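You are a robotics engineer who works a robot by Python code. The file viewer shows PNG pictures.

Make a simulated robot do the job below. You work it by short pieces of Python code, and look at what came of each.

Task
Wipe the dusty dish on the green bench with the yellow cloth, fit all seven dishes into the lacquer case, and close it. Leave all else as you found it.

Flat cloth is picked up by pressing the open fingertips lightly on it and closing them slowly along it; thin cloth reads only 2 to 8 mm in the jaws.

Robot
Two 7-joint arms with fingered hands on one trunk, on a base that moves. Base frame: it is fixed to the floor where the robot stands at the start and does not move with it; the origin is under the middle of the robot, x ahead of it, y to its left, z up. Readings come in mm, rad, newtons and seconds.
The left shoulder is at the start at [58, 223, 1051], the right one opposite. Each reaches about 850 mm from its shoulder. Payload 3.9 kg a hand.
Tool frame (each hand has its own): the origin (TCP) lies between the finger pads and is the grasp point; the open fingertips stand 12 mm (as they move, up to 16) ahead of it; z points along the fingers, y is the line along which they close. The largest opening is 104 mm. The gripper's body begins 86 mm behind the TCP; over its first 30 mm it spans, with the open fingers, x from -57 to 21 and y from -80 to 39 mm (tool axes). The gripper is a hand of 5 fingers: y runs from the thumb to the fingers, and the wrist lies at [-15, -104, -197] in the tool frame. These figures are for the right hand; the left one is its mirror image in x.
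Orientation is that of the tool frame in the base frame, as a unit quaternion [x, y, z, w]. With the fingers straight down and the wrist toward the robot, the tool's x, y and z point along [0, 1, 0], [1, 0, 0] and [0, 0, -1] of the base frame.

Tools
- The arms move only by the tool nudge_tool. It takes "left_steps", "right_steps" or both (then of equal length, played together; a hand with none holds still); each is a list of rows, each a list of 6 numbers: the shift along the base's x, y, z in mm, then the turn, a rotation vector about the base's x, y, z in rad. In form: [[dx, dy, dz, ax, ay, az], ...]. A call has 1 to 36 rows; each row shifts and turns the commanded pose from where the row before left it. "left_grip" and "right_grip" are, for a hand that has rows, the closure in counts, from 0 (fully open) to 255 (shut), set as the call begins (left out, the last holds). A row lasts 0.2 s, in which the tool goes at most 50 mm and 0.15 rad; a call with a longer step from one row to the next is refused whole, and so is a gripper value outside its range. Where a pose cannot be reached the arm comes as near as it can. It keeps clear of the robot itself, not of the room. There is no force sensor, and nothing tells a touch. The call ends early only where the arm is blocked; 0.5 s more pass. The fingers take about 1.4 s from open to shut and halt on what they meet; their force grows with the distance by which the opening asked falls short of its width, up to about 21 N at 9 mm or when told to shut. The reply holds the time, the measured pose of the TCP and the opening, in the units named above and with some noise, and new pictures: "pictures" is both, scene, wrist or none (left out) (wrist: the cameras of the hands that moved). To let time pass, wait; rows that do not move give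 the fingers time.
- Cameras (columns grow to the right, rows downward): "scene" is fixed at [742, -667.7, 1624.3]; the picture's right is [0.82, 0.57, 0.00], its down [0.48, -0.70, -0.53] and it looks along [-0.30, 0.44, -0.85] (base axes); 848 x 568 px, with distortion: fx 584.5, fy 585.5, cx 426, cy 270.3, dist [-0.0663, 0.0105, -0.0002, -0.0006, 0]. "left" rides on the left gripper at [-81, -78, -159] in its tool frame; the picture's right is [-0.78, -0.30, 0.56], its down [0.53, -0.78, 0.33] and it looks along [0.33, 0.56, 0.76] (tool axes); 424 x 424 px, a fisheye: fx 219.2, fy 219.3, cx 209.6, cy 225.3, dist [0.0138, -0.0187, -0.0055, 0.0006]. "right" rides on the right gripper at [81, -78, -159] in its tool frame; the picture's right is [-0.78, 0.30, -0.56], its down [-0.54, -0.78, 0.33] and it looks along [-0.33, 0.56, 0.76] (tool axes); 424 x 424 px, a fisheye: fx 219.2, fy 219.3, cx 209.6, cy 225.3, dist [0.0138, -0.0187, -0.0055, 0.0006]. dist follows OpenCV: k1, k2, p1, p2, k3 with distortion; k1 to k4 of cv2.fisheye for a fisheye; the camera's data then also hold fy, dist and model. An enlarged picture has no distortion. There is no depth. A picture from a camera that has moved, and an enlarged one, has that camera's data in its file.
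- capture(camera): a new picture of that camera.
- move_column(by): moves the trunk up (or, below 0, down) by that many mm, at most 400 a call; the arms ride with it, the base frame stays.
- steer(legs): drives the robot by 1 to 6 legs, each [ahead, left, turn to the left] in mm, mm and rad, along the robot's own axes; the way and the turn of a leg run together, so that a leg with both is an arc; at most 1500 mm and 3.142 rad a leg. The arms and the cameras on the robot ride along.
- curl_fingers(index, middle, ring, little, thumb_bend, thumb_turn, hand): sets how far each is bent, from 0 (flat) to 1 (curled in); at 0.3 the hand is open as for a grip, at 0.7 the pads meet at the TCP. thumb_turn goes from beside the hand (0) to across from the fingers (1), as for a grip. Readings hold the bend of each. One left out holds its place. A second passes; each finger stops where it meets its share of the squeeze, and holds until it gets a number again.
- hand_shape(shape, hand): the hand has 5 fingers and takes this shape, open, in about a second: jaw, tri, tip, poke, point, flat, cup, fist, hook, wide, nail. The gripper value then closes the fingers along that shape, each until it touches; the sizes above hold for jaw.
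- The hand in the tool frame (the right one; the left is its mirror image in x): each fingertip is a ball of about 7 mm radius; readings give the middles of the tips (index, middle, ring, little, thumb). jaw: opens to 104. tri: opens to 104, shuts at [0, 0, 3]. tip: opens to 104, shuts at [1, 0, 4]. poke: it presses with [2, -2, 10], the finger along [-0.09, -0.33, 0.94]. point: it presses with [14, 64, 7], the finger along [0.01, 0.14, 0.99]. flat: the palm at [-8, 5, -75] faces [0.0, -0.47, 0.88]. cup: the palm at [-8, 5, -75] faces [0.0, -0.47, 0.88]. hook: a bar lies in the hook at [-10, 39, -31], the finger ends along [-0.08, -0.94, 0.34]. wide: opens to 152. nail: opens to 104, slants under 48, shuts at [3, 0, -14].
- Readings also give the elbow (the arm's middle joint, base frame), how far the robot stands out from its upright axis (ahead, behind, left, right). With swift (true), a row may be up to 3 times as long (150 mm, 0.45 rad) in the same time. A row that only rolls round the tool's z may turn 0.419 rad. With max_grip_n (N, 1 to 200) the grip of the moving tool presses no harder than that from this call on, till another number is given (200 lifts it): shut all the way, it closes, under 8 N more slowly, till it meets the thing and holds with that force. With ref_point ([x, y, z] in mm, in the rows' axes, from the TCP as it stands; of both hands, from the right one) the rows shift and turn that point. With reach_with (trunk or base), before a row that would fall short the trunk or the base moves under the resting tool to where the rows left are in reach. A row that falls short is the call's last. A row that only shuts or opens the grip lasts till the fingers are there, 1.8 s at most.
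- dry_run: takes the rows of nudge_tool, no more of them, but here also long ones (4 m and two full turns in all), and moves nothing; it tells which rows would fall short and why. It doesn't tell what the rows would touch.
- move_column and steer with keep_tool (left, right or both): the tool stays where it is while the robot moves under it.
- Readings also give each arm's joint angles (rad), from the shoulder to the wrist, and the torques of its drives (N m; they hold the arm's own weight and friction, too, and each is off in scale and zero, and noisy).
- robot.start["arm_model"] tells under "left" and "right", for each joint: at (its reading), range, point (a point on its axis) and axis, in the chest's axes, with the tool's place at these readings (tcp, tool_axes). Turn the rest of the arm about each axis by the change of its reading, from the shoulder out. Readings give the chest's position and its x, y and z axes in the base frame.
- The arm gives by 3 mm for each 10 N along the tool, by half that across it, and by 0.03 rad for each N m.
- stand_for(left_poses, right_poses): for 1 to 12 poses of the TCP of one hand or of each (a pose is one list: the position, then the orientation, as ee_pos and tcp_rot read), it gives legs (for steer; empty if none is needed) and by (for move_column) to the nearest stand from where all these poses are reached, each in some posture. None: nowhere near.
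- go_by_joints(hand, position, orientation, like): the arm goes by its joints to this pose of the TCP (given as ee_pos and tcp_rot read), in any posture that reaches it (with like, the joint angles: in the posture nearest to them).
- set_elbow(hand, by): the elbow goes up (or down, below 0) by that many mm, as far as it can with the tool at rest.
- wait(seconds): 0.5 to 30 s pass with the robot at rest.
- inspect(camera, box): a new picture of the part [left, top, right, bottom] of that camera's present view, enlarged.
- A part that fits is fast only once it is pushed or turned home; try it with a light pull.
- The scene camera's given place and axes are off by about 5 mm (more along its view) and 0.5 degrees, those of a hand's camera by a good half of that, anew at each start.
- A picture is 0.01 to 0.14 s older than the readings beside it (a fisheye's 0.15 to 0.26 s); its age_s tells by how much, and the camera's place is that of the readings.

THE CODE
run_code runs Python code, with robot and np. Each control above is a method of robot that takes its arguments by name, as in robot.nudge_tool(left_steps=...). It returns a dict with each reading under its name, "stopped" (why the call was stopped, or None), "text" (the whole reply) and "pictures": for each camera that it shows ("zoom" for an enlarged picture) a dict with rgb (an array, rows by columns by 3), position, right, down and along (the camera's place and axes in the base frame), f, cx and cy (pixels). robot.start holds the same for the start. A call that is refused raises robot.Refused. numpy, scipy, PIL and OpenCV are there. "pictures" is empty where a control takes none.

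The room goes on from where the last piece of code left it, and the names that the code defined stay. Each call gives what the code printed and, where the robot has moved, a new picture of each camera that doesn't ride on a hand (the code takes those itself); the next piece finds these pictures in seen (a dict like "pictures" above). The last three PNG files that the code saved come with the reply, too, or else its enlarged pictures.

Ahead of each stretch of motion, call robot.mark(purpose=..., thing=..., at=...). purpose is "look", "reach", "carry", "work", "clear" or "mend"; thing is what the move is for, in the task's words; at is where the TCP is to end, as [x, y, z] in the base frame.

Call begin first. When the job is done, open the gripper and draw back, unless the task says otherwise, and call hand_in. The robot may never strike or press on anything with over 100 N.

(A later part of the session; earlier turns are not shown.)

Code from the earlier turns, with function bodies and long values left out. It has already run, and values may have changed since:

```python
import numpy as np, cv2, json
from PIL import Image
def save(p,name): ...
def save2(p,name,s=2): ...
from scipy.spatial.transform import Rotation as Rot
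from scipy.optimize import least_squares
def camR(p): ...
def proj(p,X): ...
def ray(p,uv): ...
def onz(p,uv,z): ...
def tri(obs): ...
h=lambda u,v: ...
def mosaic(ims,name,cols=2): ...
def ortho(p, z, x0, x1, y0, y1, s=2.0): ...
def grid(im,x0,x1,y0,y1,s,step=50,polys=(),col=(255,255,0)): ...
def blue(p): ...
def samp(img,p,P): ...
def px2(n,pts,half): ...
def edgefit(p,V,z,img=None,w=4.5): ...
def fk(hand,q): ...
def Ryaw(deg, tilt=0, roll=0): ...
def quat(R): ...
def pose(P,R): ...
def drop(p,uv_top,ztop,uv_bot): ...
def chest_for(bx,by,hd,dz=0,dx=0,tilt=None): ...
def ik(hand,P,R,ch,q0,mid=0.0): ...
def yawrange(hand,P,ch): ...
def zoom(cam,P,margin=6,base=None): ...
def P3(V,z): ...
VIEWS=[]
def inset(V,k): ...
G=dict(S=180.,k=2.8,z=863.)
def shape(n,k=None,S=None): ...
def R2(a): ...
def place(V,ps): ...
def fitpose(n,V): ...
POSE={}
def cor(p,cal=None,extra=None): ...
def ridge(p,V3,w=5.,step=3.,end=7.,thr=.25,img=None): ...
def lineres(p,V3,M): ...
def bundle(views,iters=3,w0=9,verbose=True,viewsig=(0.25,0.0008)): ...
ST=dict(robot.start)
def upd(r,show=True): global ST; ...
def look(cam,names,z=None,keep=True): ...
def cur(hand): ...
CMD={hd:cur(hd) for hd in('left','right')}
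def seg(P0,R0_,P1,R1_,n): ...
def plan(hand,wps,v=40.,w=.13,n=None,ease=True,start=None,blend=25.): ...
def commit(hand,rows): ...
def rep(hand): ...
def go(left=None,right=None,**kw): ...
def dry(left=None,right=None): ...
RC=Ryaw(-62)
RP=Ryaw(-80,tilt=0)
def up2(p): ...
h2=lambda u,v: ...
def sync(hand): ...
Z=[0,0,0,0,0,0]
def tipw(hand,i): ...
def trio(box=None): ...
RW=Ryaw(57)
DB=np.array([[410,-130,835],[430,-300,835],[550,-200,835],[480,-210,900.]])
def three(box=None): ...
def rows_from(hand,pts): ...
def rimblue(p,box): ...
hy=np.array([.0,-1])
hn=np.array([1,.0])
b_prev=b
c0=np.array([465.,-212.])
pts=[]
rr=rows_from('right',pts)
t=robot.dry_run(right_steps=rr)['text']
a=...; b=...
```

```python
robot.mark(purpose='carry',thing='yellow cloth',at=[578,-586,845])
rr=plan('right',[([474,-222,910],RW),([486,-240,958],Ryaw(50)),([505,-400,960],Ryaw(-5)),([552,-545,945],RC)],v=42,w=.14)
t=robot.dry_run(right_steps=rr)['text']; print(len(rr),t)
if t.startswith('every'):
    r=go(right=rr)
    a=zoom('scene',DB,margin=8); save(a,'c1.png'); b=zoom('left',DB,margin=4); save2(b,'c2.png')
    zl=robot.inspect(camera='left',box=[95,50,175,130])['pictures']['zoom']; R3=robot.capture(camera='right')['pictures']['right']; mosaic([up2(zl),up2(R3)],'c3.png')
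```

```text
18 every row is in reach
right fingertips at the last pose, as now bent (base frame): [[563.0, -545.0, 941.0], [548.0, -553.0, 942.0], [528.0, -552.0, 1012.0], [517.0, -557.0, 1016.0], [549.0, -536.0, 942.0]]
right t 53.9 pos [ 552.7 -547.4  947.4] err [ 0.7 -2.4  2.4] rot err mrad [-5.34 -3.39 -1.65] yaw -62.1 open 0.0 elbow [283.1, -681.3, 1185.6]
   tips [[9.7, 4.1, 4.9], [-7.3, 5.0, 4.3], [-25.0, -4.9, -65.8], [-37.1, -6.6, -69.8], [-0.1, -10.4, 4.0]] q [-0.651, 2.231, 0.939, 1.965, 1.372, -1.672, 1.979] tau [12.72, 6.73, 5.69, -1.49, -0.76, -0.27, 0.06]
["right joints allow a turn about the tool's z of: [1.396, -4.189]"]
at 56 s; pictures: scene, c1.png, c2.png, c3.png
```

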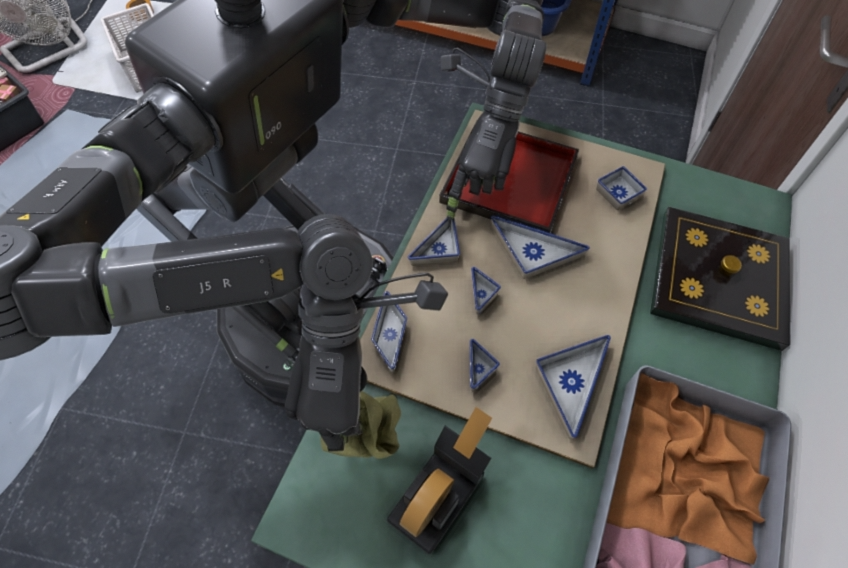

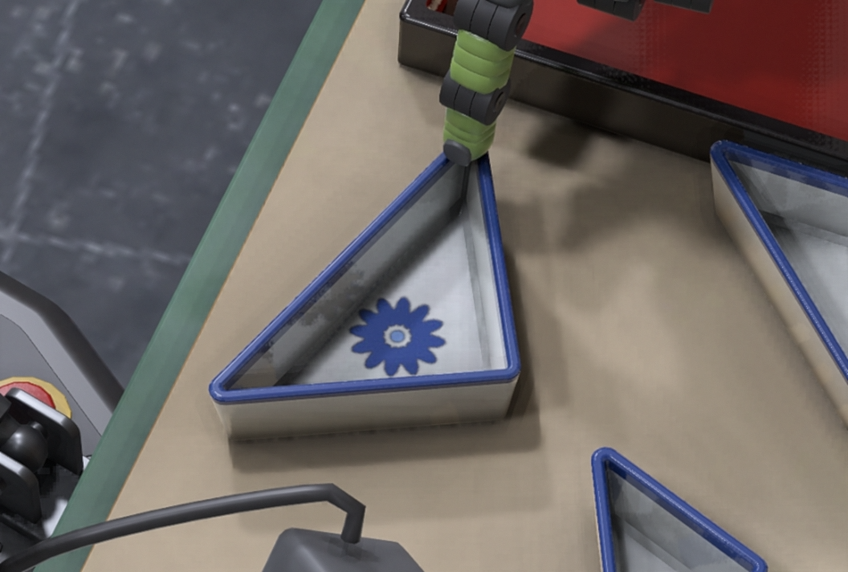

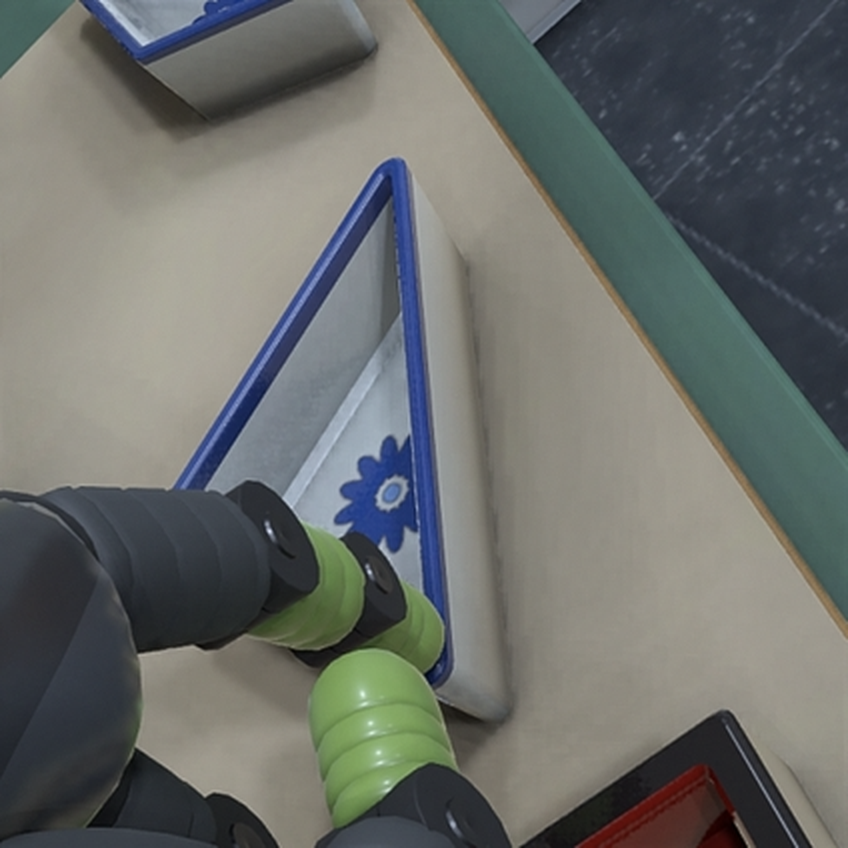

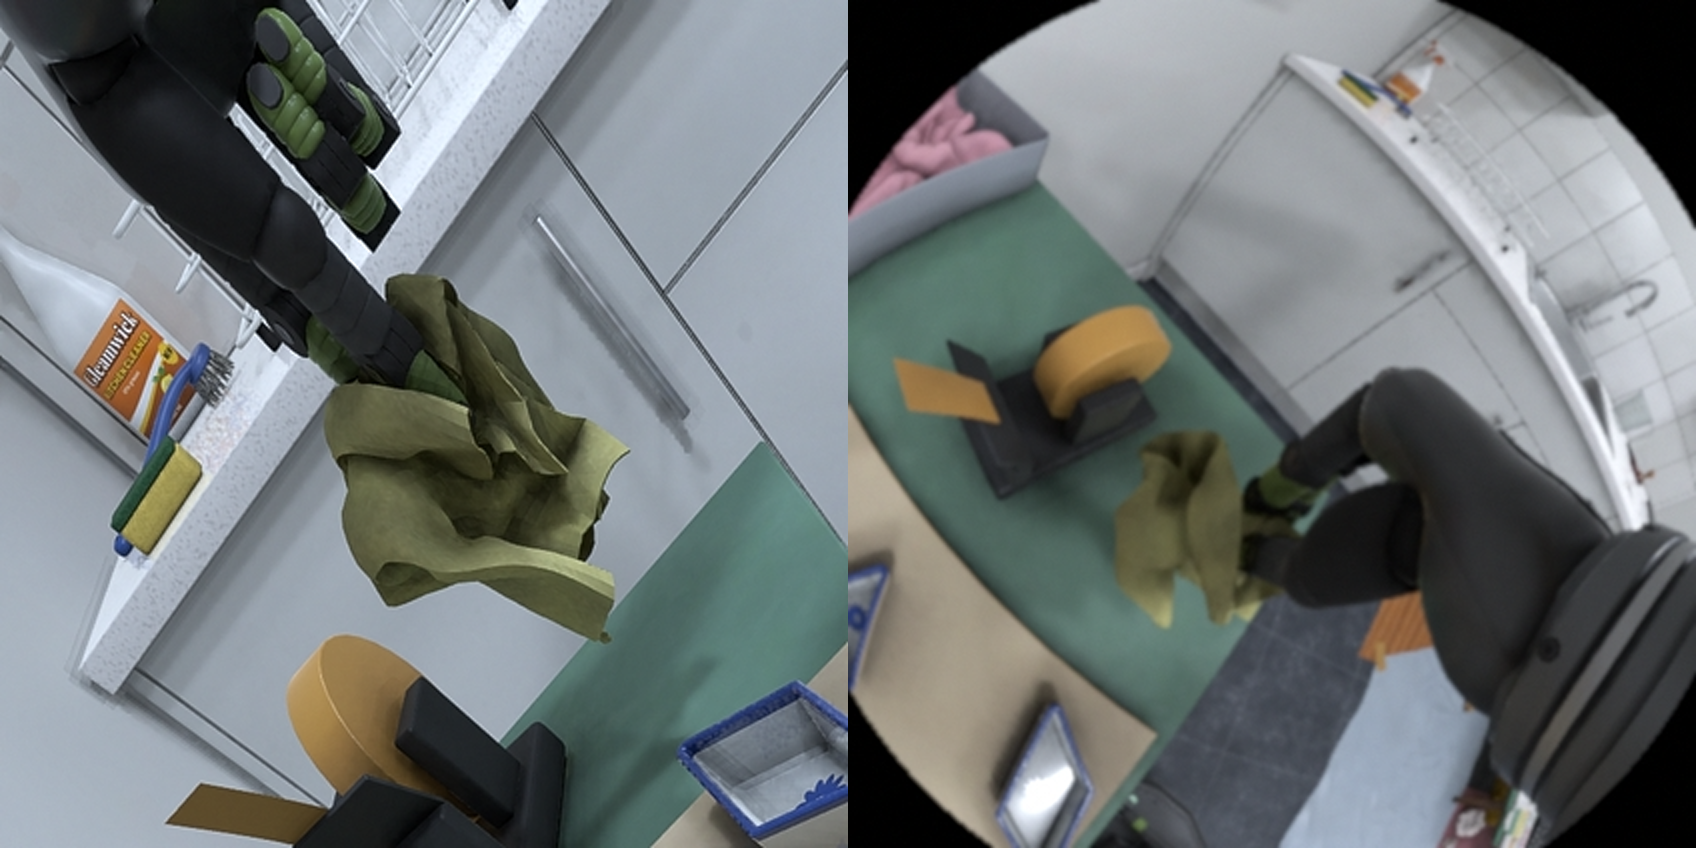

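```python
rr=plan('right',[([560,-553,895],RC),([580,-588,838],RC)],n=7)
rl=plan('left',[(CMD['left'][0]+[0,0,25],RP),(CMD['left'][0]+[25,0,85],Ryaw(-70))],n=7)
r=go(rl,rr)
robot.mark(purpose='clear',thing='yellow cloth',at=[470,-640,990])
r=go(right=[Z],right_grip=90)
rr=plan('right',[(CMD['right'][0]+[0,0,60],RC),([545,-600,945],Ryaw(-55)),([450,-650,985],Ryaw(-35))],v=45)
print(robot.dry_run(right_steps=rr)['text'])
r=go(right=rr)
zc2=robot.inspect(camera='scene',box=[305,405,455,555])['pictures']['zoom']; save(zc2,'c1.png')
```

```text
left t 58.0 pos [ 481.6 -101.3  943.2] err [ 2.08 -0.51 -1.3 ] rot err mrad [ 4.29 -1.27 -1.34] yaw -70.1 open 96.0 elbow [353.1, 242.2, 990.8]
   tips [[-13.1, 62.1, 0.4], [10.0, -7.4, -57.7], [24.6, -10.6, -61.5], [36.2, -9.5, -66.0], [-17.9, 31.4, -27.0]] q [1.445, 0.805, -0.873, 2.094, 1.621, -1.445, 0.007] tau [14.51, 0.45, 3.46, 0.09, 0.01, 0.5, 0.14]
right t 58.0 pos [ 580.3 -588.4  840.6] err [ 0.3 -0.4  2.6] rot err mrad [-5.34 -3.39 -1.65] yaw -62.1 open 0.0 elbow [299.1, -688.0, 1141.7]
   tips [[9.7, 4.1, 4.9], [-7.3, 5.0, 4.3], [-25.0, -4.9, -65.8], [-37.1, -6.6, -69.8], [-0.1, -10.4, 4.0]] q [-0.862, 2.192, 0.826, 1.878, 1.161, -1.449, 2.011] tau [13.14, 5.56, 5.32, -1.0, -0.61, -0.3, 0.1]
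["left joints allow a turn about the tool's z of: [2.967, -3.491]", "right joints allow a turn about the tool's z of: [1.571, -4.189]"]
right t 59.3 pos [ 581.6 -589.   839.2] err [ 1.6 -1.   1.2] rot err mrad [-5.34 -3.39 -1.65] yaw -62.1 open 67.4 elbow [299.1, -688.0, 1141.7]
   tips [[8.5, 39.6, 3.6], [-8.9, 41.4, 3.9], [-25.4, -6.8, -55.5], [-35.1, -8.9, -61.1], [-0.6, -41.8, 2.7]] q [-0.862, 2.192, 0.826, 1.878, 1.159, -1.449, 2.012] tau [13.87, 5.71, 5.87, -0.96, -0.71, -0.29, 0.08]
["right joints allow a turn about the tool's z of: [1.571, -4.189]"]
every row is in reach
right fingertips at the last pose, as now bent (base frame): [[488.0, -666.0, 982.0], [479.0, -682.0, 982.0], [430.0, -667.0, 1042.0], [422.0, -675.0, 1048.0], [416.0, -626.0, 983.0]]
right t 61.1 pos [ 450.1 -651.2  984.6] err [ 0.1 -1.2 -0.4] rot err mrad [-7.95 -6.39 -4.02] yaw -35.2 open 67.8 elbow [130.7, -757.5, 1053.0]
   tips [[8.5, 39.6, 3.6], [-8.9, 41.4, 3.9], [-24.8, -7.6, -54.6], [-35.1, -8.9, -61.1], [-0.6, -41.8, 2.7]] q [-0.283, 1.536, 0.965, 2.211, 1.23, -1.751, 1.096] tau [5.82, 12.68, 5.44, -0.87, -0.61, 0.28, 0.09]
["right joints allow a turn about the tool's z of: [2.269, -3.665]"]
at 61 s; pictures: scene, c1.png
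```

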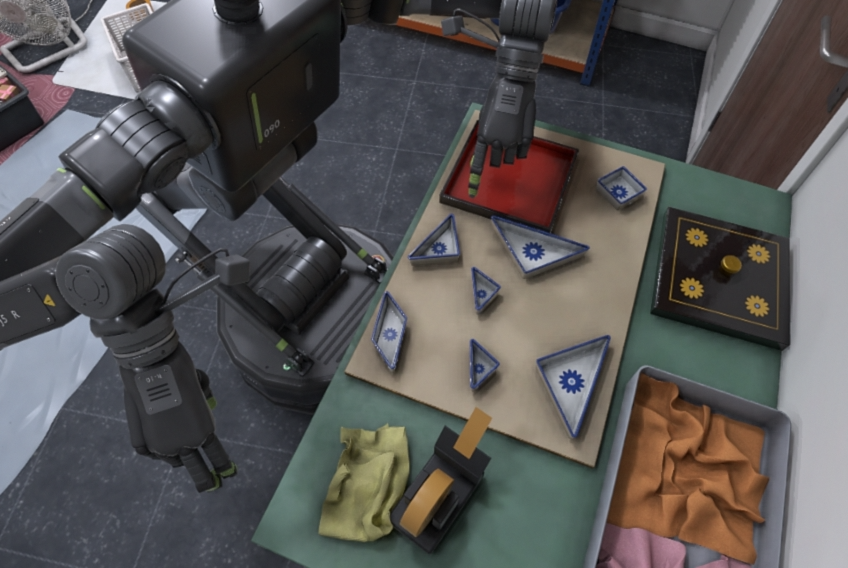

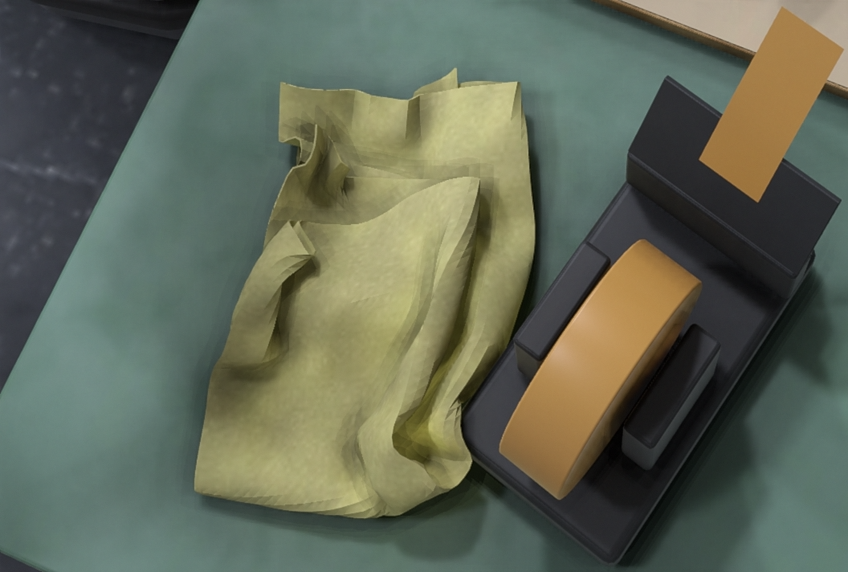

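```python
ZK=zoom('scene',np.array([[365,50,857],[560,92,857],[602,-97,857],[410,-137,857.]]),margin=2)
k1=zoom('scene',np.array([[595,-92,850.]])); k2=zoom('scene',np.array([[555,85,850.]]))
L4,o=look('left',['sq','par','s1','s2','b1','b2'])
k3=zoom('left',np.array([[415,-130,850.],[430,-100,850]]),base=L4); k4=zoom('left',np.array([[372,50,850.],[400,30,850]]),base=L4);k5=zoom('left',np.array([[555,85,850.],[530,50,850]]),base=L4)
def crop(p,X,w=110,s=3):
    u,v=proj(cor(p),X)[0].round().astype(int); im=np.pad(np.asarray(p['rgb']).astype(np.uint8),((w,w),(w,w),(0,0)))[v:v+2*w,u:u+2*w]
    return cv2.resize(im,None,fx=s,fy=s,interpolation=cv2.INTER_CUBIC)
mosaic([crop(k1,[590,-88,850]),crop(k2,[552,82,850]),cv2.resize(np.asarray(k3['rgb']).astype(np.uint8),(660,660)),cv2.resize(np.asarray(k4['rgb']).astype(np.uint8),(660,660))],'c1.png')
save2(L4,'c2.png')
```

```text
at 61 s; pictures: c1.png, c2.png
```

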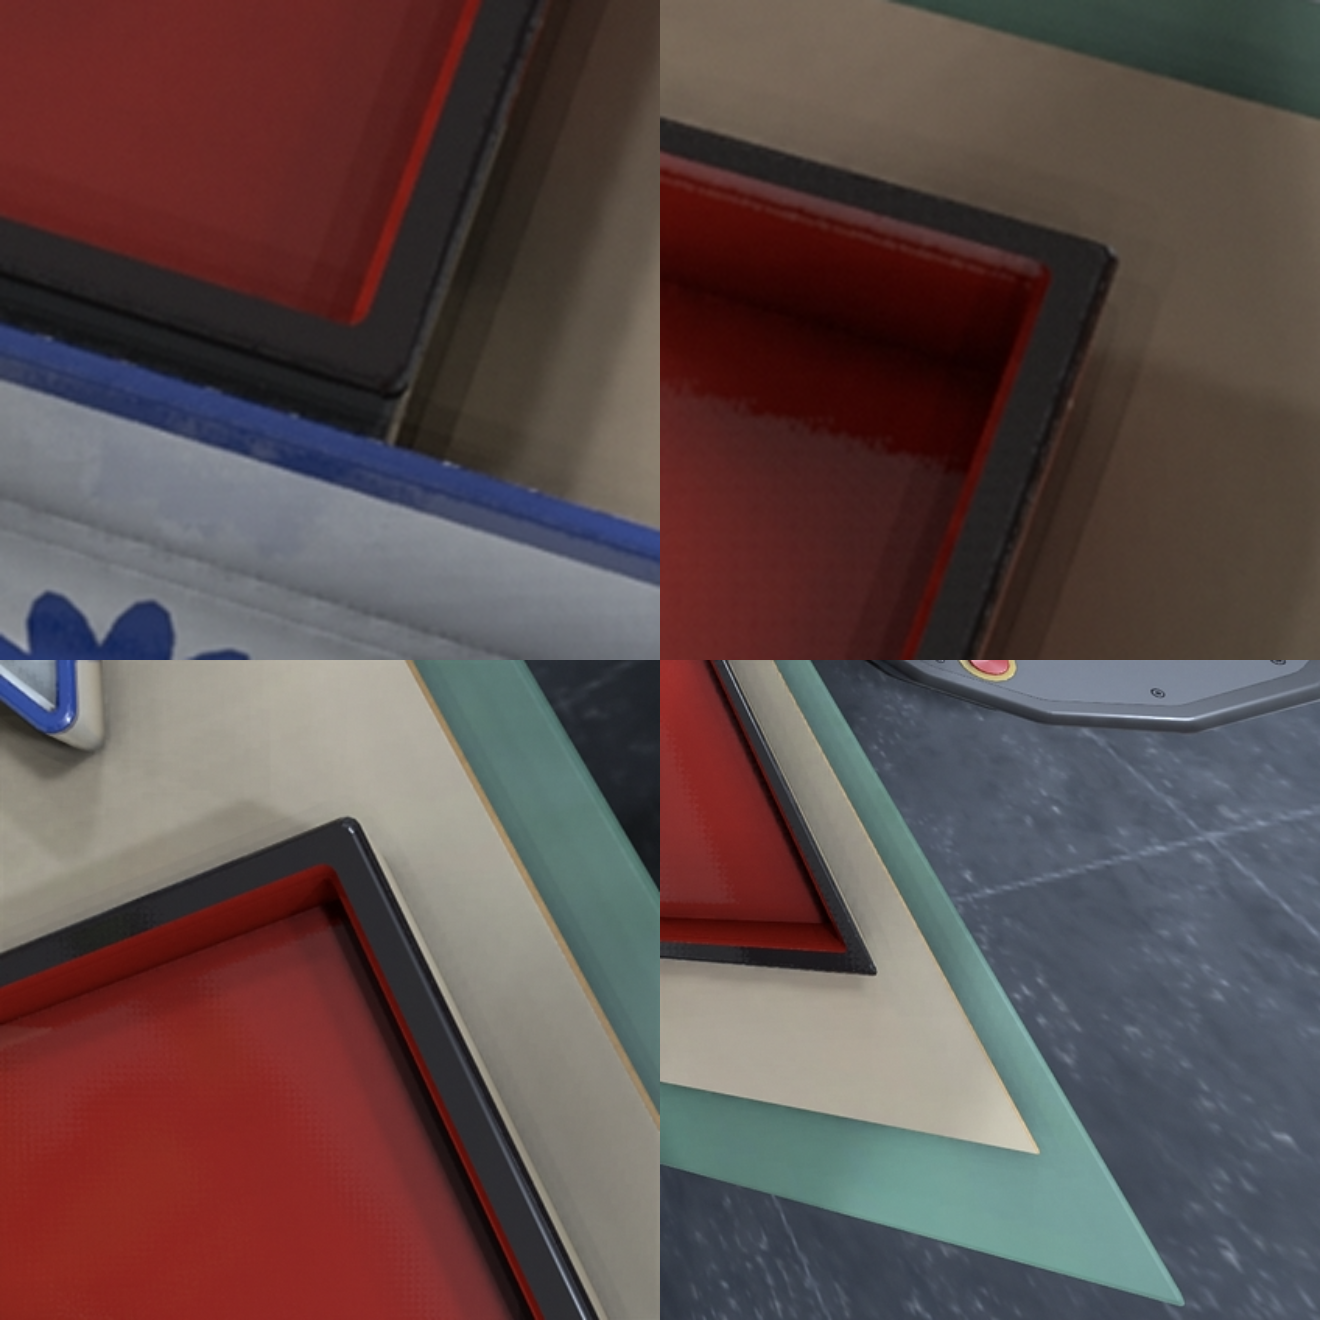

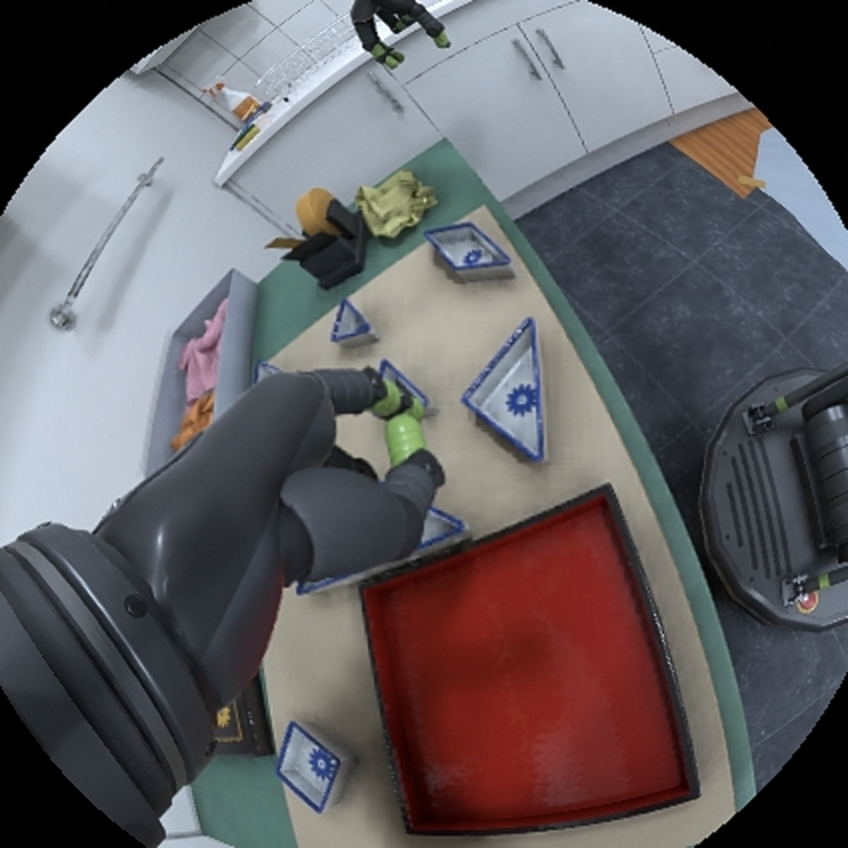

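```python
np.set_printoptions(precision=2,suppress=True,linewidth=170)
VIEWS=[v for v in VIEWS if v[2]!='med']
def red(p):
    a=np.asarray(p['rgb']).astype(float); return (a[...,0]-(a[...,1]+a[...,2])/2)/(a.sum(2)/3+25)
SQ=np.array([[-1,-1],[1,-1],[1,1],[-1,1.]])
CASE=dict(ps=np.array([484.,-22,np.radians(12.6)]),W=183.,z=857.)
def caseV(ps=None,W=None,z=None):
    return P3(place(SQ*(W or CASE['W'])/2,CASE['ps'] if ps is None else ps),z or CASE['z'])
def stepedge(p,V3,w=4.,step=4.,end=6.,img=None,hi=.45,lo=.25):
    img=red(p) if img is None else img; out=[]; H,W=img.shape; c=V3.mean(0)
    for i in range(len(V3)):
        a,b=V3[i],V3[(i+1)%len(V3)]; L=np.linalg.norm(b-a); t=(b-a)/L; n=np.array([t[1],-t[0],0])
        for s in np.arange(end,L-end+.01,step):
            X=a+t*s
            if (X-p['position'])@p['along']<20: continue
            oo=np.arange(-w,w+.01,.1); Q=proj(p,X+oo[:,None]*n)
            if Q.min()<2 or Q[:,0].max()>W-3 or Q[:,1].max()>H-3: continue
            r=np.mean([samp(img,p,X+d*t+oo[:,None]*n) for d in(-.8,0,.8)],0)
            g=r[:-6]-r[6:]; k=g.argmax()+3
            if k<10 or k>len(r)-16: continue
            A_=r[k-10:k-3].max(); B_=r[k+5:k+15].mean()
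            if A_<hi or B_>lo or A_-B_<.35: continue
            th=(A_+B_)/2; j=k-5
            while j<len(r)-2 and r[j+1]>th: j+=1
            o=oo[j]+.1*(r[j]-th)/max(r[j]-r[j+1],1e-6); q=proj(p,X+o*n)[0]; out.append((i,s/L,q[0],q[1],0))
    return np.array(out).reshape(-1,5)
def fitcase(pics,free=False,w0=8,verbose=True):
    for it in range(3):
        Ms=[stepedge(p,caseV(),w=w0 if it==0 else 3.5) for p in pics]
        def f(x,split=False):
            rs=[lineres(p,caseV(x[:3],x[3] if free else None,x[4] if free else None),M) if len(M) else np.zeros(0) for p,M in zip(pics,Ms)]
            return rs if split else np.concatenate(rs)
        s=least_squares(f,np.r_[CASE['ps'],[CASE['W'],CASE['z']] if free else []],loss='cauchy',f_scale=.25,x_scale='jac')
        CASE['ps']=s.x[:3]
        if free: CASE['W'],CASE['z']=s.x[3:]
    if verbose: print('case',CASE['ps'][:2],np.degrees(CASE['ps'][2]).round(2),'W %.2f z %.2f'%(CASE['W'],CASE['z']),[(len(r),[round(float(np.median(r[M[:,0]==i])),2) for i in range(4) if (M[:,0]==i).sum()>2]) for r,M in zip(f(s.x,True),Ms)])
Ms=bundle(VIEWS,iters=2,w0=5)
kl=[zoom('left',caseV()[[i,(i+1)%4]],base=L4) for i in range(4)]
fitcase([cor(ZK),cor(k1),cor(k2)]+[cor(p) for p in kl],free=True)
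```

```text
{'S': np.float64(180.08716012767403), 'k': np.float64(2.4302444627357), 'z': np.float64(856.5146202921175)} sd [0.48 0.07 1.66] pose sd [0.31 0.27 0.  ]
scene [-0.22  0.67 -1.49] [ 3.29 -5.1  -3.39]
left [-2.16  0.01 -0.15] [-2.56 -1.44  0.02]
right [-0.38  0.28  3.15] [ 3.83 -0.79  4.89]
b1 [ 593.6  -134.36] -167.6
b2 [ 746.57 -300.18] 98.5
par [ 488.23 -385.74] -67.6
s1 [ 565.07 -249.86] -52.8
s2 [ 626.2 -357.5] -57.3
sq [658.5   60.85] -113.6
[('s', 0, 'par', 65, 0.1), ('s', 0, 's1', 43, 0.08), ('s', 0, 's2', 45, 0.1), ('s', 0, 'sq', 39, 0.05), ('s', 0, 'b1', 90, 0.04), ('s', 0, 'b2', 124, 0.07), ('l', 0, 's1', 35, 0.02), ('l', 0, 's2', 33, 0.11), ('l', 0, 'b1', 91, 0.04), ('l', 0, 'b2', 66, 0.06), ('l', 0, 'sq', 19, 0.07), ('r', 0, 'par', 68, 0.15), ('r', 0, 's1', 35, 0.08), ('r', 0, 's2', 40, 0.05), ('r', 0, 'b1', 120, 0.09), ('r', 0, 'b2', 74, 0.09), ('r', 0, 'sq', 42, 0.36), ('l', 1, 'b1', 47, 0.14), ('l', 1, 'b2', 74, 0.02), ('l', 1, 's1', 46, 0.12), ('l', 1, 's2', 34, 0.08), ('l', 1, 'sq', 0, None), ('l', 1, 'par', 78, 0.22), ('r', 2, 'b2', 69, 0.11), ('r', 2, 's1', 37, 0.17), ('r', 2, 's2', 41, 0.3), ('r', 2, 'par', 55, 0.23), ('l', 3, 'b1', 27, 0.05), ('l', 3, 'b2', 13, 0.26), ('l', 3, 's1', 11, 0.04), ('l', 3, 's2', 22, 0.13), ('l', 3, 'sq', 31, 0.13), ('l', 3, 'par', 68, 0.18), ('l', 5, 'sq', 28, 0.21), ('l', 5, 'par', 65, 0.11), ('l', 5, 's1', 2, 0.28), ('l', 5, 's2', 32, 0.08), ('l', 6, 'sq', 25, 0.19), ('l', 6, 'par', 67, 0.07), ('l', 6, 's1', 22, 0.05), ('l', 6, 's2', 31, 0.09), ('l', 6, 'b1', 37, 0.09), ('l', 6, 'b2', 19, 0.06)]
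{('left', 0): ([-0.2, 0.19, -0.2], [0.2, 0.3, -0.3]), ('left', 1): ([0.25, -0.16, 0.37], [-0.4, -0.3, 0.9]), ('left', 3): ([0.12, 0.5, 0.45], [2.2, -0.4, 0.4]), ('left', 5): ([-0.23, -0.48, 0.14], [-1.9, 0.2, -1.4]), ('left', 6): ([0.02, -0.05, -0.76], [-0.4, 0.1, 0.4]), ('right', 0): ([0.15, -0.07, 0.15], [0.3, -1.0, -0.3]), ('right', 2): ([-0.16, 0.07, -0.13], [-0.0, 1.0, 0.6])}
case [485.42 -20.49] 12.15 W 183.21 z 855.19 [(130, [-0.09, 0.08, -0.42]), (50, [-0.07, -0.03]), (32, [0.06]), (64, [0.15, -0.02, 0.07]), (48, [0.05, -0.27, 0.07]), (74, [-1.55, -0.18, 0.15]), (85, [-1.34, -0.16, 0.15])]
at 61 s; pictures: 299_zoom.png, 300_zoom.png, 301_zoom.png
```

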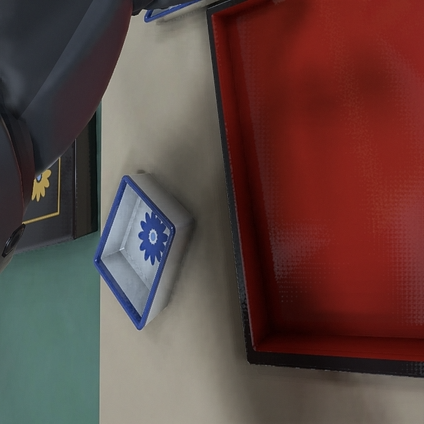

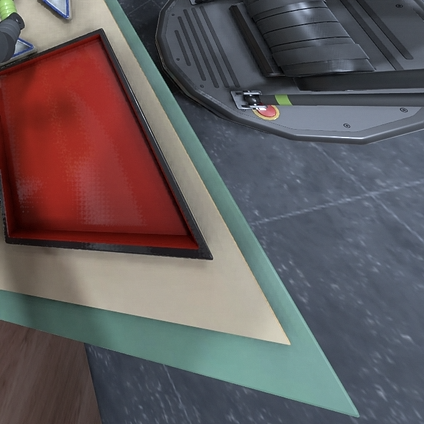

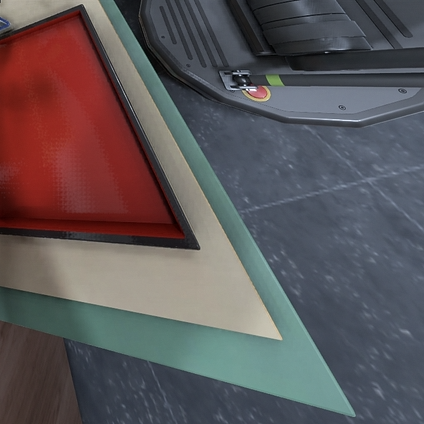

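```python
from scipy.optimize import linprog
LAY=dict(b2=[(2,2),(0,0),(2,-2)],b1=[(2,2),(-2,2),(0,0)],med=[(-2,-2),(0,-2),(-2,0)],par=[(-2,2),(-2,0),(-1,-1),(-1,1)],
         s2=[(0,0),(-1,1),(-1,-1)],sq=[(0,0),(-1,-1),(0,-2),(1,-1)],s1=[(2,-2),(1,-1),(0,-2)])
def fitnom(n,V):
    M=shape(n,0.,180.); out=[]
    for s in range(len(V)):
        U=np.roll(V,s,0); a=M-M.mean(0); b=U-U.mean(0); th=np.arctan2((a[:,0]*b[:,1]-a[:,1]*b[:,0]).sum(),(a*b).sum())
        ps=np.r_[U.mean(0),th]
        if np.abs(place(M,ps)-U).max()<.01: out.append(ps)
    return out
NP={n:fitnom(n,np.array(V,float)*45) for n,V in LAY.items()}
print({n:[(p[:2].round(1).tolist(),round(np.degrees(p[2]))) for p in v] for n,v in NP.items()})
RT=1.6; WIN=180.2
def pgap(A,B):
    # largest separation of two convex centre-line polygons over their edge normals, less the two rim radii
    best=-1e9
    for P,Q,sg in((A,B,1),(B,A,-1)):
        for i in range(len(P)):
            t=P[(i+1)%len(P)]-P[i]; nn=np.array([t[1],-t[0]])/np.linalg.norm(t); g=((Q-P[i])@nn).min()
            if g>best: best,bn=g,nn*sg
    return best-2*RT,bn
def wallgaps(V): return np.array([WIN/2-V[:,0].max(),WIN/2-V[:,1].max(),WIN/2+V[:,0].min(),WIN/2+V[:,1].min()])-RT
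def solve_layout(fixed={},g0=.45,gs={}):
    names=[n for n in LAY if n not in fixed]; A=[];b=[]; N=2*len(names)+1
    poly={n:place(shape(n),fixed[n] if n in fixed else NP[n][0]) for n in LAY}
    def row(terms,g,last):
        r=np.zeros(N)
        for n,v in terms:
            if n in names: r[2*names.index(n):2*names.index(n)+2]-=v
        if last: r[-1]=1; A.append(r); b.append(g)
        else: A.append(r); b.append(g-max(gs.get(n,g0) for n,v in terms if n in names))
    for n in names:
        for g,v in zip(wallgaps(poly[n]),[(-1,0),(0,-1),(1,0),(0,1)]): row([(n,np.array(v,float))],g,n=='med')
    L=list(LAY)
    for i,n in enumerate(L):
        for m in L[:i]:
            if n in fixed and m in fixed: continue
            g,v=pgap(poly[n],poly[m]); row([(n,-v),(m,v)],g,'med' in(n,m))
    A=np.array(A);b=np.array(b); c=np.zeros(N); c[-1]=-1
    s=linprog(c,A,b,bounds=[(-8,8)]*N)
    from scipy.optimize import minimize
    s2=minimize(lambda x:(x[:-1]**2).sum(),s.x,constraints=[dict(type='ineq',fun=lambda x:b-A@x),dict(type='ineq',fun=lambda x:x[-1]-s.x[-1]+.02)],method='SLSQP')
    return {n:s2.x[2*i:2*i+2] for i,n in enumerate(names)},s.x[-1]
OFF,cl=solve_layout(); print(OFF,cl)
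def gaps(CP):
    poly={n:place(shape(n),p) for n,p in CP.items()}; L=list(poly)
    for i,n in enumerate(L):
        w=wallgaps(poly[n]); print(' ',n,'off',(CP[n][:2]-NP[n][0][:2]),'rot %.2f'%min([((np.degrees(CP[n][2]-q[2])+180)%360-180) for q in NP[n]],key=abs),{k:round(float(x),2) for k,x in zip(['far','left','near','right'],w) if x<9},{m:round(float(pgap(poly[n],poly[m])[0]),2) for m in L[:i] if pgap(poly[n],poly[m])[0]<7})
gaps({n:NP[n][0]+np.r_[OFF[n],0] for n in LAY})
```

```text
{'b2': [([60.0, 0.0], 90)], 'b1': [([0.0, 60.0], 180)], 'med': [([-60.0, -60.0], 135)], 'par': [([-67.5, 22.5], -90), ([-67.5, 22.5], 90)], 's2': [([-30.0, 0.0], -90)], 'sq': [([0.0, -45.0], -135), ([0.0, -45.0], 135), ([0.0, -45.0], 45), ([0.0, -45.0], -45)], 's1': [([45.0, -75.0], 0)]}
{'b2': array([0.47, 1.22]), 'b1': array([1.22, 0.47]), 'med': array([1.28, 1.28]), 'par': array([1.51, 1.84]), 's2': array([ 0.32, -0.  ]), 'sq': array([1.68, 1.68]), 's1': array([ 0., -0.])} 2.2150864904204144
  b2 off [0.47 1.22] rot 0.00 {'far': 0.45, 'left': 3.1, 'right': 5.55} {}
  b1 off [1.22 0.47] rot 0.00 {'far': 3.1, 'left': 0.45, 'near': 5.55} {'b2': 0.55}
  med off [1.28 1.28] rot 0.00 {'near': 2.2, 'right': 2.2} {}
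  par off [1.51 1.84] rot 0.00 {'left': 2.5, 'near': 2.43} {'b1': 0.45, 'med': 2.2}
  s2 off [ 0.32 -0.  ] rot 0.00 {} {'b2': 2.6, 'b1': 2.6, 'med': 3.49, 'par': 0.45}
  sq off [1.68 1.68] rot 0.00 {'right': 3.59} {'b2': 0.45, 'b1': 1.09, 'med': 2.2, 'par': 5.28, 's2': 1.41}
  s1 off [ 0. -0.] rot 0.00 {'far': 4.35, 'right': 0.92} {'b2': 2.82, 'med': 5.06, 'sq': 1.63}
at 61 s; pictures: none, as the robot has not moved
```

```python
def Rz(a): return Rot.from_euler('z',a).as_matrix()
def T_of(ps,z): return (Rz(ps[2]),np.r_[ps[:2],z])
def verts(n,T): return P3(shape(n),0)@T[0].T+T[1]
def rimmeas(p,V3,w=4.5,step=3.,end=7.,thr=.3):
    """rim middle from both sides of the blue band, or from its inner side where it joins a neighbour"""
    img=blue(p); out=[]; H,W=img.shape; c=V3.mean(0)
    for i in range(len(V3)):
        a,b=V3[i],V3[(i+1)%len(V3)]; L=np.linalg.norm(b-a); t=(b-a)/L
        for s in np.arange(end,L-end+.01,step):
            X=a+t*s; v=X-p['position']
            if v@p['along']<.35*np.linalg.norm(v): continue
            m=np.cross(v,t); m/=np.linalg.norm(m)
            if m@(X-c)<0: m=-m
            oo=np.arange(-w-1.5,w+1.51,.1); Q=proj(p,X+oo[:,None]*m)
            if Q.min()<2 or Q[:,0].max()>W-3 or Q[:,1].max()>H-3: continue
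            r=np.mean([samp(img,p,X+d*t+oo[:,None]*m) for d in(-.7,0,.7)],0)
            ok=np.where(r[12:-12]>max(thr,.55*r.max()))[0]
            if not len(ok): continue
            k=ok[0]+12; k=k+r[k:k+15].argmax(); pk=r[k]
            t0=(pk+max(r[:k].min(),-.1))/2*.9; j0=k
            while j0>0 and r[j0]>t0: j0-=1
            t1=(pk+max(r[k:].min(),-.1))/2*.9; j1=k
            while j1<len(r)-1 and r[j1]>t1: j1+=1
            wd=oo[j1]-oo[j0]
            if j0==0 or wd<2.4: continue
            if wd<3.9 and j1<len(r)-1: o=(oo[j0]+oo[j1])/2; kind=1
            elif wd>5.2: o=oo[j0]+1.6; kind=0
            else: continue
            q=proj(p,X+o*m)[0]; out.append((i,s/L,q[0],q[1],kind))
    return np.array(out).reshape(-1,5)
def fit6(n,pics,T,flat=False,w0=7,prior=(30,30,30,.2,.2,.2),verbose=True,iters=3):
    T0=T
    def mk(x): return (Rot.from_rotvec(x[3:]).as_matrix()@T0[0],T0[1]+x[:3])
    x=np.zeros(6); sig=np.array(prior,float)
    if flat: sig[2:5]=[1e-3,1e-5,1e-5]
    for it in range(iters):
        Ms=[rimmeas(p,verts(n,mk(x)),w=w0 if it==0 else 3.) for p in pics]
        def f(x,split=False):
            V=verts(n,mk(x)); rs=[lineres(p,V,M) if len(M) else np.zeros(0) for p,M in zip(pics,Ms)]
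            if split: return rs
            r=np.concatenate([r*(.5+.5*M[:,4]) for r,M in zip(rs,Ms)]); sc=.8 if it==0 else .3
            return np.r_[np.sign(r)*np.sqrt(2*np.log1p((r/sc)**2))*sc/.5,x/sig]
        s=least_squares(f,x,x_scale=sig); x=s.x
    T=mk(x); sd=np.sqrt(np.diag(np.linalg.pinv(s.jac.T@s.jac)))
    if verbose:
        print(n,'at',T[1],'yaw %.2f'%np.degrees(np.arctan2(T[0][1,0],T[0][0,0])),'tilt deg',np.degrees(T[0][:2,2]),'sd',sd[:3],np.degrees(sd[3:]),
          [[(int((M[:,0]==i).sum()),round(float(np.median(r[M[:,0]==i])),2)) for i in range(len(shape(n))) if (M[:,0]==i).any()] for r,M in zip(f(x,True),Ms)])
    return T,Ms
def ps_of(T): return np.r_[T[1][:2],np.arctan2(T[0][1,0],T[0][0,0])]
def over(p,polys,Ms=(),s=1):
    im=cv2.resize(np.asarray(p['rgb']).astype(np.uint8),None,fx=s,fy=s,interpolation=cv2.INTER_CUBIC).copy()
    for V in polys:
        P=np.concatenate([np.linspace(V[i],V[(i+1)%len(V)],12) for i in range(len(V))]); P=P[(P-p['position'])@p['along']>5]
        if len(P)<2: continue
        uv=(proj(p,P)+.5)*s-.5
        cv2.polylines(im,[np.clip(uv*8,-1e6,1e6).astype(np.int32)],True,(255,255,0),1,cv2.LINE_AA,3)
    for M in Ms:
        for m in M: cv2.circle(im,(int((m[2]+.5)*s),int((m[3]+.5)*s)),2,(0,255,0) if m[4] else (255,0,255),-1)
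    return im
def edge_by_normal(n,ps,az):
    V=place(shape(n),ps); T=np.roll(V,-1,0)-V; a=np.degrees(np.arctan2(-T[:,0],T[:,1])); i=np.abs((a-az+180)%360-180).argmin(); return i,a[i]
def grasp(n,ps,az,shift=0.,thumb_in=True,tilt=4.,depth=5.5,zrim=None):
    """pinch on the wall whose outward normal is near az, opposite the centroid (+shift along the edge); tips depth below the rim's top"""
    i,a=edge_by_normal(n,ps,az); V=place(shape(n),ps); A_,B_=V[i],V[(i+1)%len(V)]; t=(B_-A_)/np.linalg.norm(B_-A_); s=(ps[:2]-A_)@t+shift
    X=np.r_[A_+t*s,(zrim or G['z'])+RT-depth]; R=Ryaw(a if thumb_in else a+180,tilt=tilt if thumb_in else -tilt)
    print('edge',i,'normal %.1f'%a,'s %.1f of %.1f'%(s,np.linalg.norm(B_-A_)),'pinch',X)
    return X-R@np.array([0,-1.,4.]),R
print(Ryaw(0,tilt=4))
# fresh poses of the dishes on the mat
for n in ['s1','b1','med']:
    p=cor(zoom('scene',P3(place(shape(n),POSE[n]),G['z']),margin=12)); T=T_of(POSE[n],G['z'])
    if n=='med': T=T_of(np.r_[461,-213,np.radians(-98)],G['z'])
    T,Ms=fit6(n,[p],T,flat=True); POSE[n]=ps_of(T)
Image.fromarray(over(p,[verts('med',T)],Ms)).save('c1.png')
print(place(shape('s1'),POSE['s1']))
PG,RG=grasp('s1',POSE['s1'],-8)
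```

```text
[[ 0.    1.   -0.07]
 [ 1.    0.    0.  ]
 [ 0.   -0.07 -1.  ]]
s1 at [ 565.15 -249.95  856.51] yaw -52.91 tilt deg [-0.  0.] sd [0.09 0.15 0.  ] [0.   0.   0.22] [[(20, 0.0), (14, 0.01), (3, 0.19)]]
b1 at [ 593.64 -134.41  856.51] yaw -167.61 tilt deg [ 0. -0.] sd [0.08 0.06 0.  ] [0.   0.   0.08] [[(23, 0.11), (36, -0.01), (35, -0.0)]]
med at [ 463.5  -215.79  856.51] yaw -95.42 tilt deg [ 0. -0.] sd [0.06 0.1  0.  ] [0.   0.   0.11] [[(33, -0.05), (21, -0.09), (22, -0.11)]]
[[ 531.51 -226.3 ]
 [ 578.73 -288.77]
 [ 586.35 -233.92]]
edge 1 normal -7.9 s 36.6 of 55.4 pinch [ 583.77 -252.54  852.61]
at 61 s; pictures: c1.png
```

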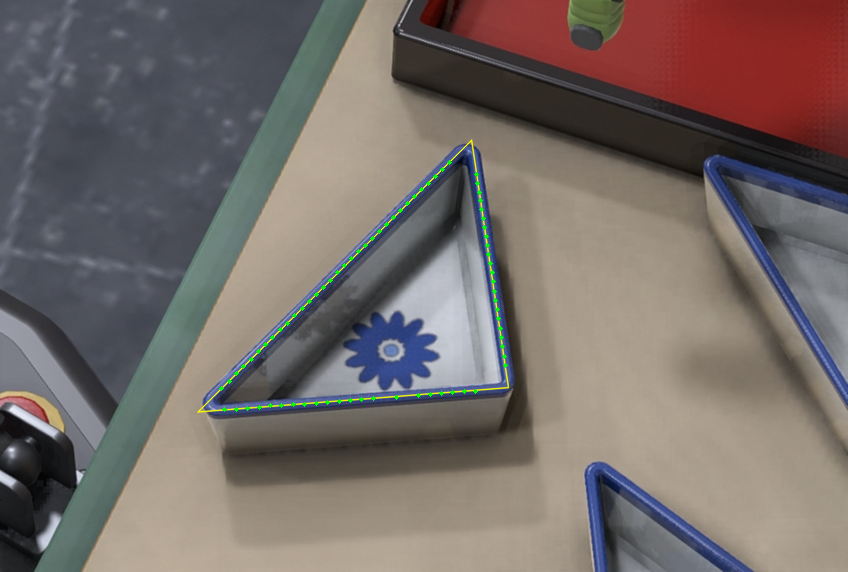

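```python
PG,RG=grasp('s1',POSE['s1'],-8,shift=2,tilt=2)
robot.mark(purpose='reach',thing='small triangular dish',at=PG.round().tolist())
r=upd(robot.hand_shape(shape='tri',hand='left'),False)
rl=plan('left',[(PG+[-12,16,45],None if 0 else Ryaw(-14,tilt=2)),(PG+[0,0,20],RG)],v=36)
t=robot.dry_run(left_steps=rl)['text']; print(len(rl),t)
def pics(n,T,cams=('scene','left'),margin=8):
    out=[]
    for c in cams:
        p=zoom(c,verts(n,T),margin=margin)
        if p is not None: out.append(p)
    return out
def show(ps,polys,Ms=None,name='c1.png'):
    mosaic([over(p,polys,[Ms[i]] if Ms else (),s=1 if p['cam']=='scene' else 2) for i,p in enumerate(ps)],name,2)
if t.startswith('every'):
    r=go(left=rl,left_grip=226)
    T=T_of(POSE['s1'],G['z']); pp=[cor(p) for p in pics('s1',T)]
    T1,Ms=fit6('s1',pp[1:],T,flat=True); show(pp,[verts('s1',T)])
    for i in(0,1,4): print(tipw('left',i))
    L5,o=look('left',['sq','par','s2','b1','b2','med','s1'])
```

```text
edge 1 normal -7.9 s 38.6 of 55.4 pinch [ 584.04 -250.55  852.61]
10 every row is in reach
left fingertips at the last pose, as now bent (base frame): [[644.0, -267.0, 870.0], [643.0, -249.0, 869.0], [584.0, -225.0, 933.0], [585.0, -214.0, 939.0], [531.0, -244.0, 874.0]]
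left t 64.6 pos [ 585.2 -249.9  875.7] err [ 0.03  0.81 -0.88] rot err mrad [ 0.23 -3.74  3.58] yaw -7.7 open 12.1 elbow [434.0, 64.6, 990.5]
   tips [[-7.7, 9.6, 3.3], [8.6, 10.7, 1.9], [25.4, -7.6, -55.8], [36.4, -8.6, -62.6], [-0.5, -7.3, 0.9]] q [1.525, 0.208, -1.246, 1.726, 0.801, -1.679, 1.197] tau [17.15, -0.54, 3.66, 2.79, -0.83, 0.3, 0.11]
["left joints allow a turn about the tool's z of: [2.618, -1.92]"]
s1 at [ 564.91 -248.83  856.51] yaw -52.91 tilt deg [-0. -0.] sd [0.2 0.2 0. ] [0.   0.   0.27] [[(18, -0.05), (2, -0.5), (6, -0.04)]]
[ 593.57 -258.8   872.1 ]
[ 596.89 -242.8   873.47]
[ 577.87 -249.41  875.03]
at 65 s; pictures: scene, c1.png
```

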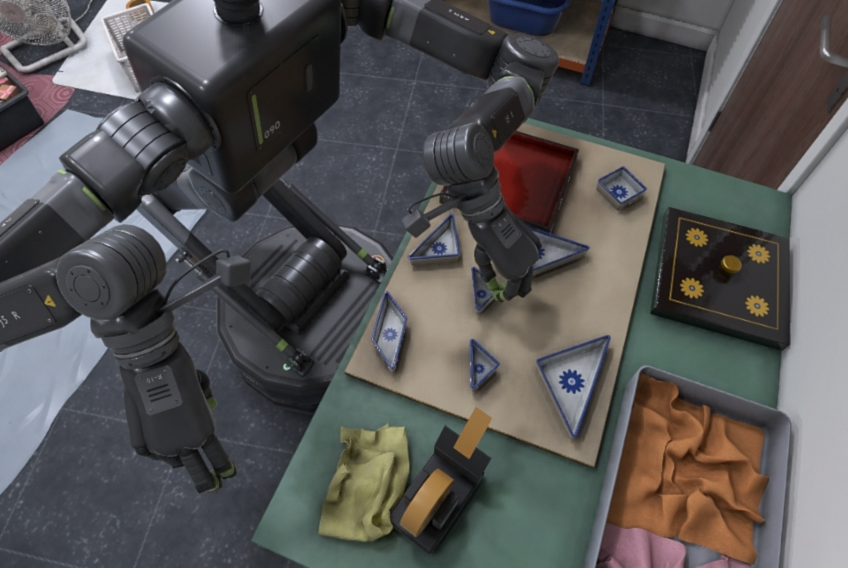

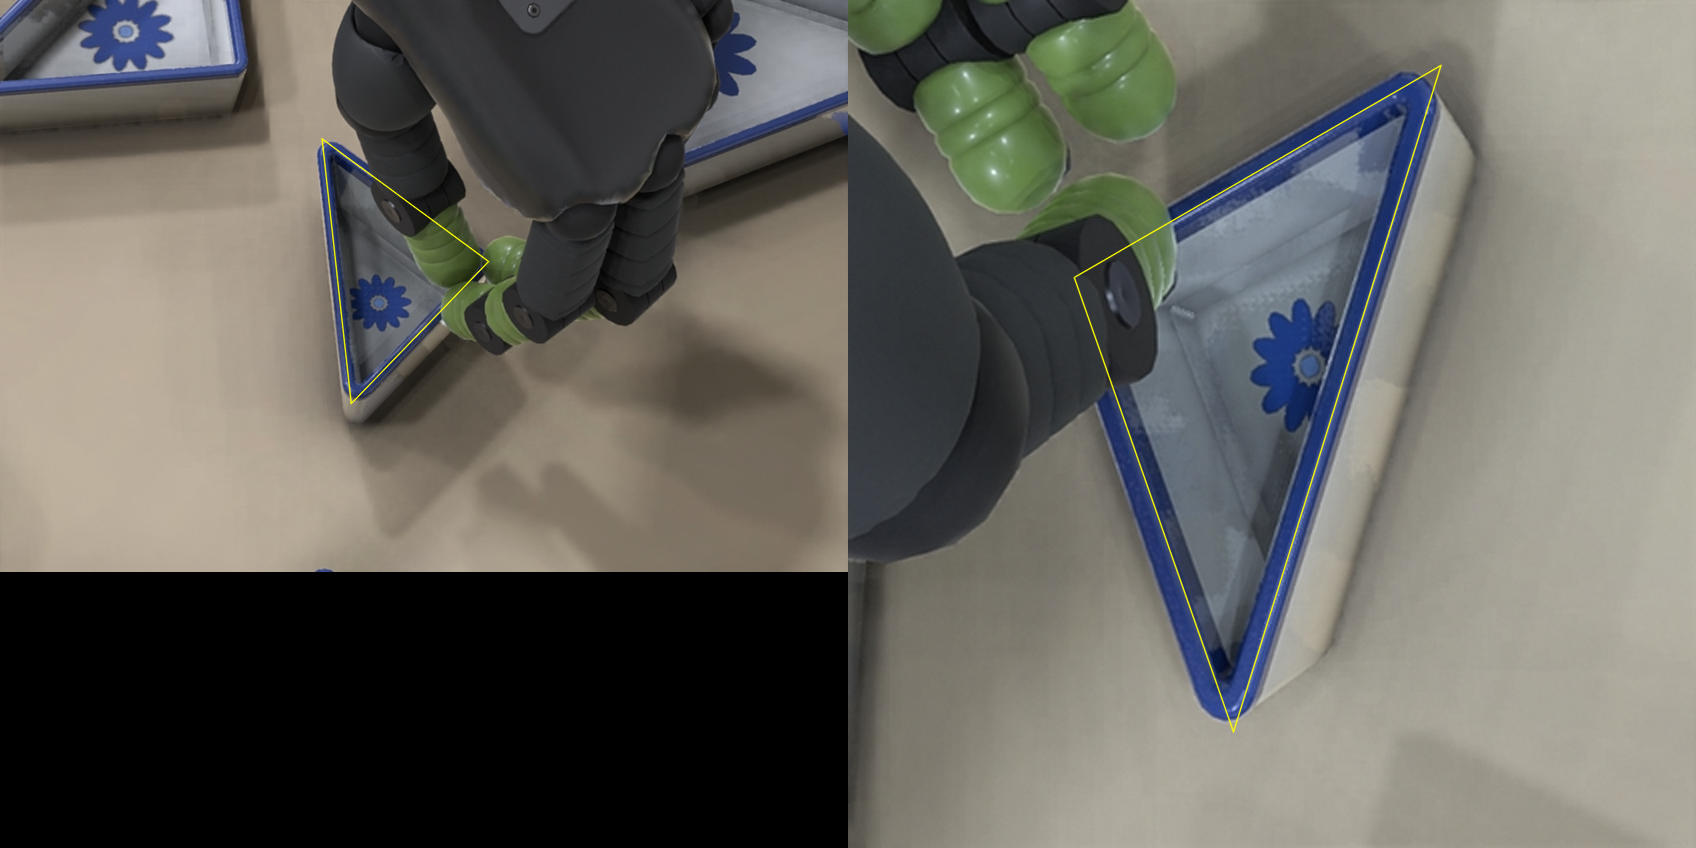

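```python
print(ST['left_bend'])
r=upd(robot.wait(seconds=.5),False); rep('left'); print(ST['left_bend'])
P,R=cur('left')
tl=zoom('left',np.array([P+R@[0,0,0],P+R@[20,20,10],P+R@[-20,-20,10]])); ts=zoom('scene',np.array([P]))
def balls(p,s):
    p=cor(p); im=cv2.resize(np.asarray(p['rgb']).astype(np.uint8),None,fx=s,fy=s,interpolation=cv2.INTER_CUBIC).copy()
    for i in(0,1,4):
        X=tipw('left',i); v=X-p['position']; v/=np.linalg.norm(v); e1=np.cross(v,[0,0,1.]); e1/=np.linalg.norm(e1); e2=np.cross(v,e1)
        an=np.linspace(0,2*np.pi,40); uv=(proj(p,X+7*(np.outer(np.cos(an),e1)+np.outer(np.sin(an),e2)))+.5)*s-.5
        cv2.polylines(im,[(uv*8).astype(np.int32)],True,(255,0,0),1,cv2.LINE_AA,3)
    return im
mosaic([balls(ts,1),balls(tl,2)],'c1.png')
```

```text
[0.69, 0.7, 0.96, 0.97, 0.66, 1.0]
left t 65.1 pos [ 585.2 -249.9  875.5] err [ 0.03  0.81 -1.08] rot err mrad [ 0.18 -3.74  0.76] yaw -7.9 open 9.5 elbow [434.0, 64.6, 990.5]
   tips [[-8.7, 12.9, 4.2], [8.9, 12.9, 4.2], [24.5, -8.1, -56.3], [35.9, -7.8, -61.8], [0.1, -13.9, 4.0]] q [1.525, 0.209, -1.246, 1.726, 0.801, -1.679, 1.197] tau [17.66, -0.43, 3.91, 2.26, -0.7, 0.24, 0.09]
[0.65, 0.65, 0.95, 0.96, 0.67, 1.0]
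at 65 s; pictures: scene, c1.png
```

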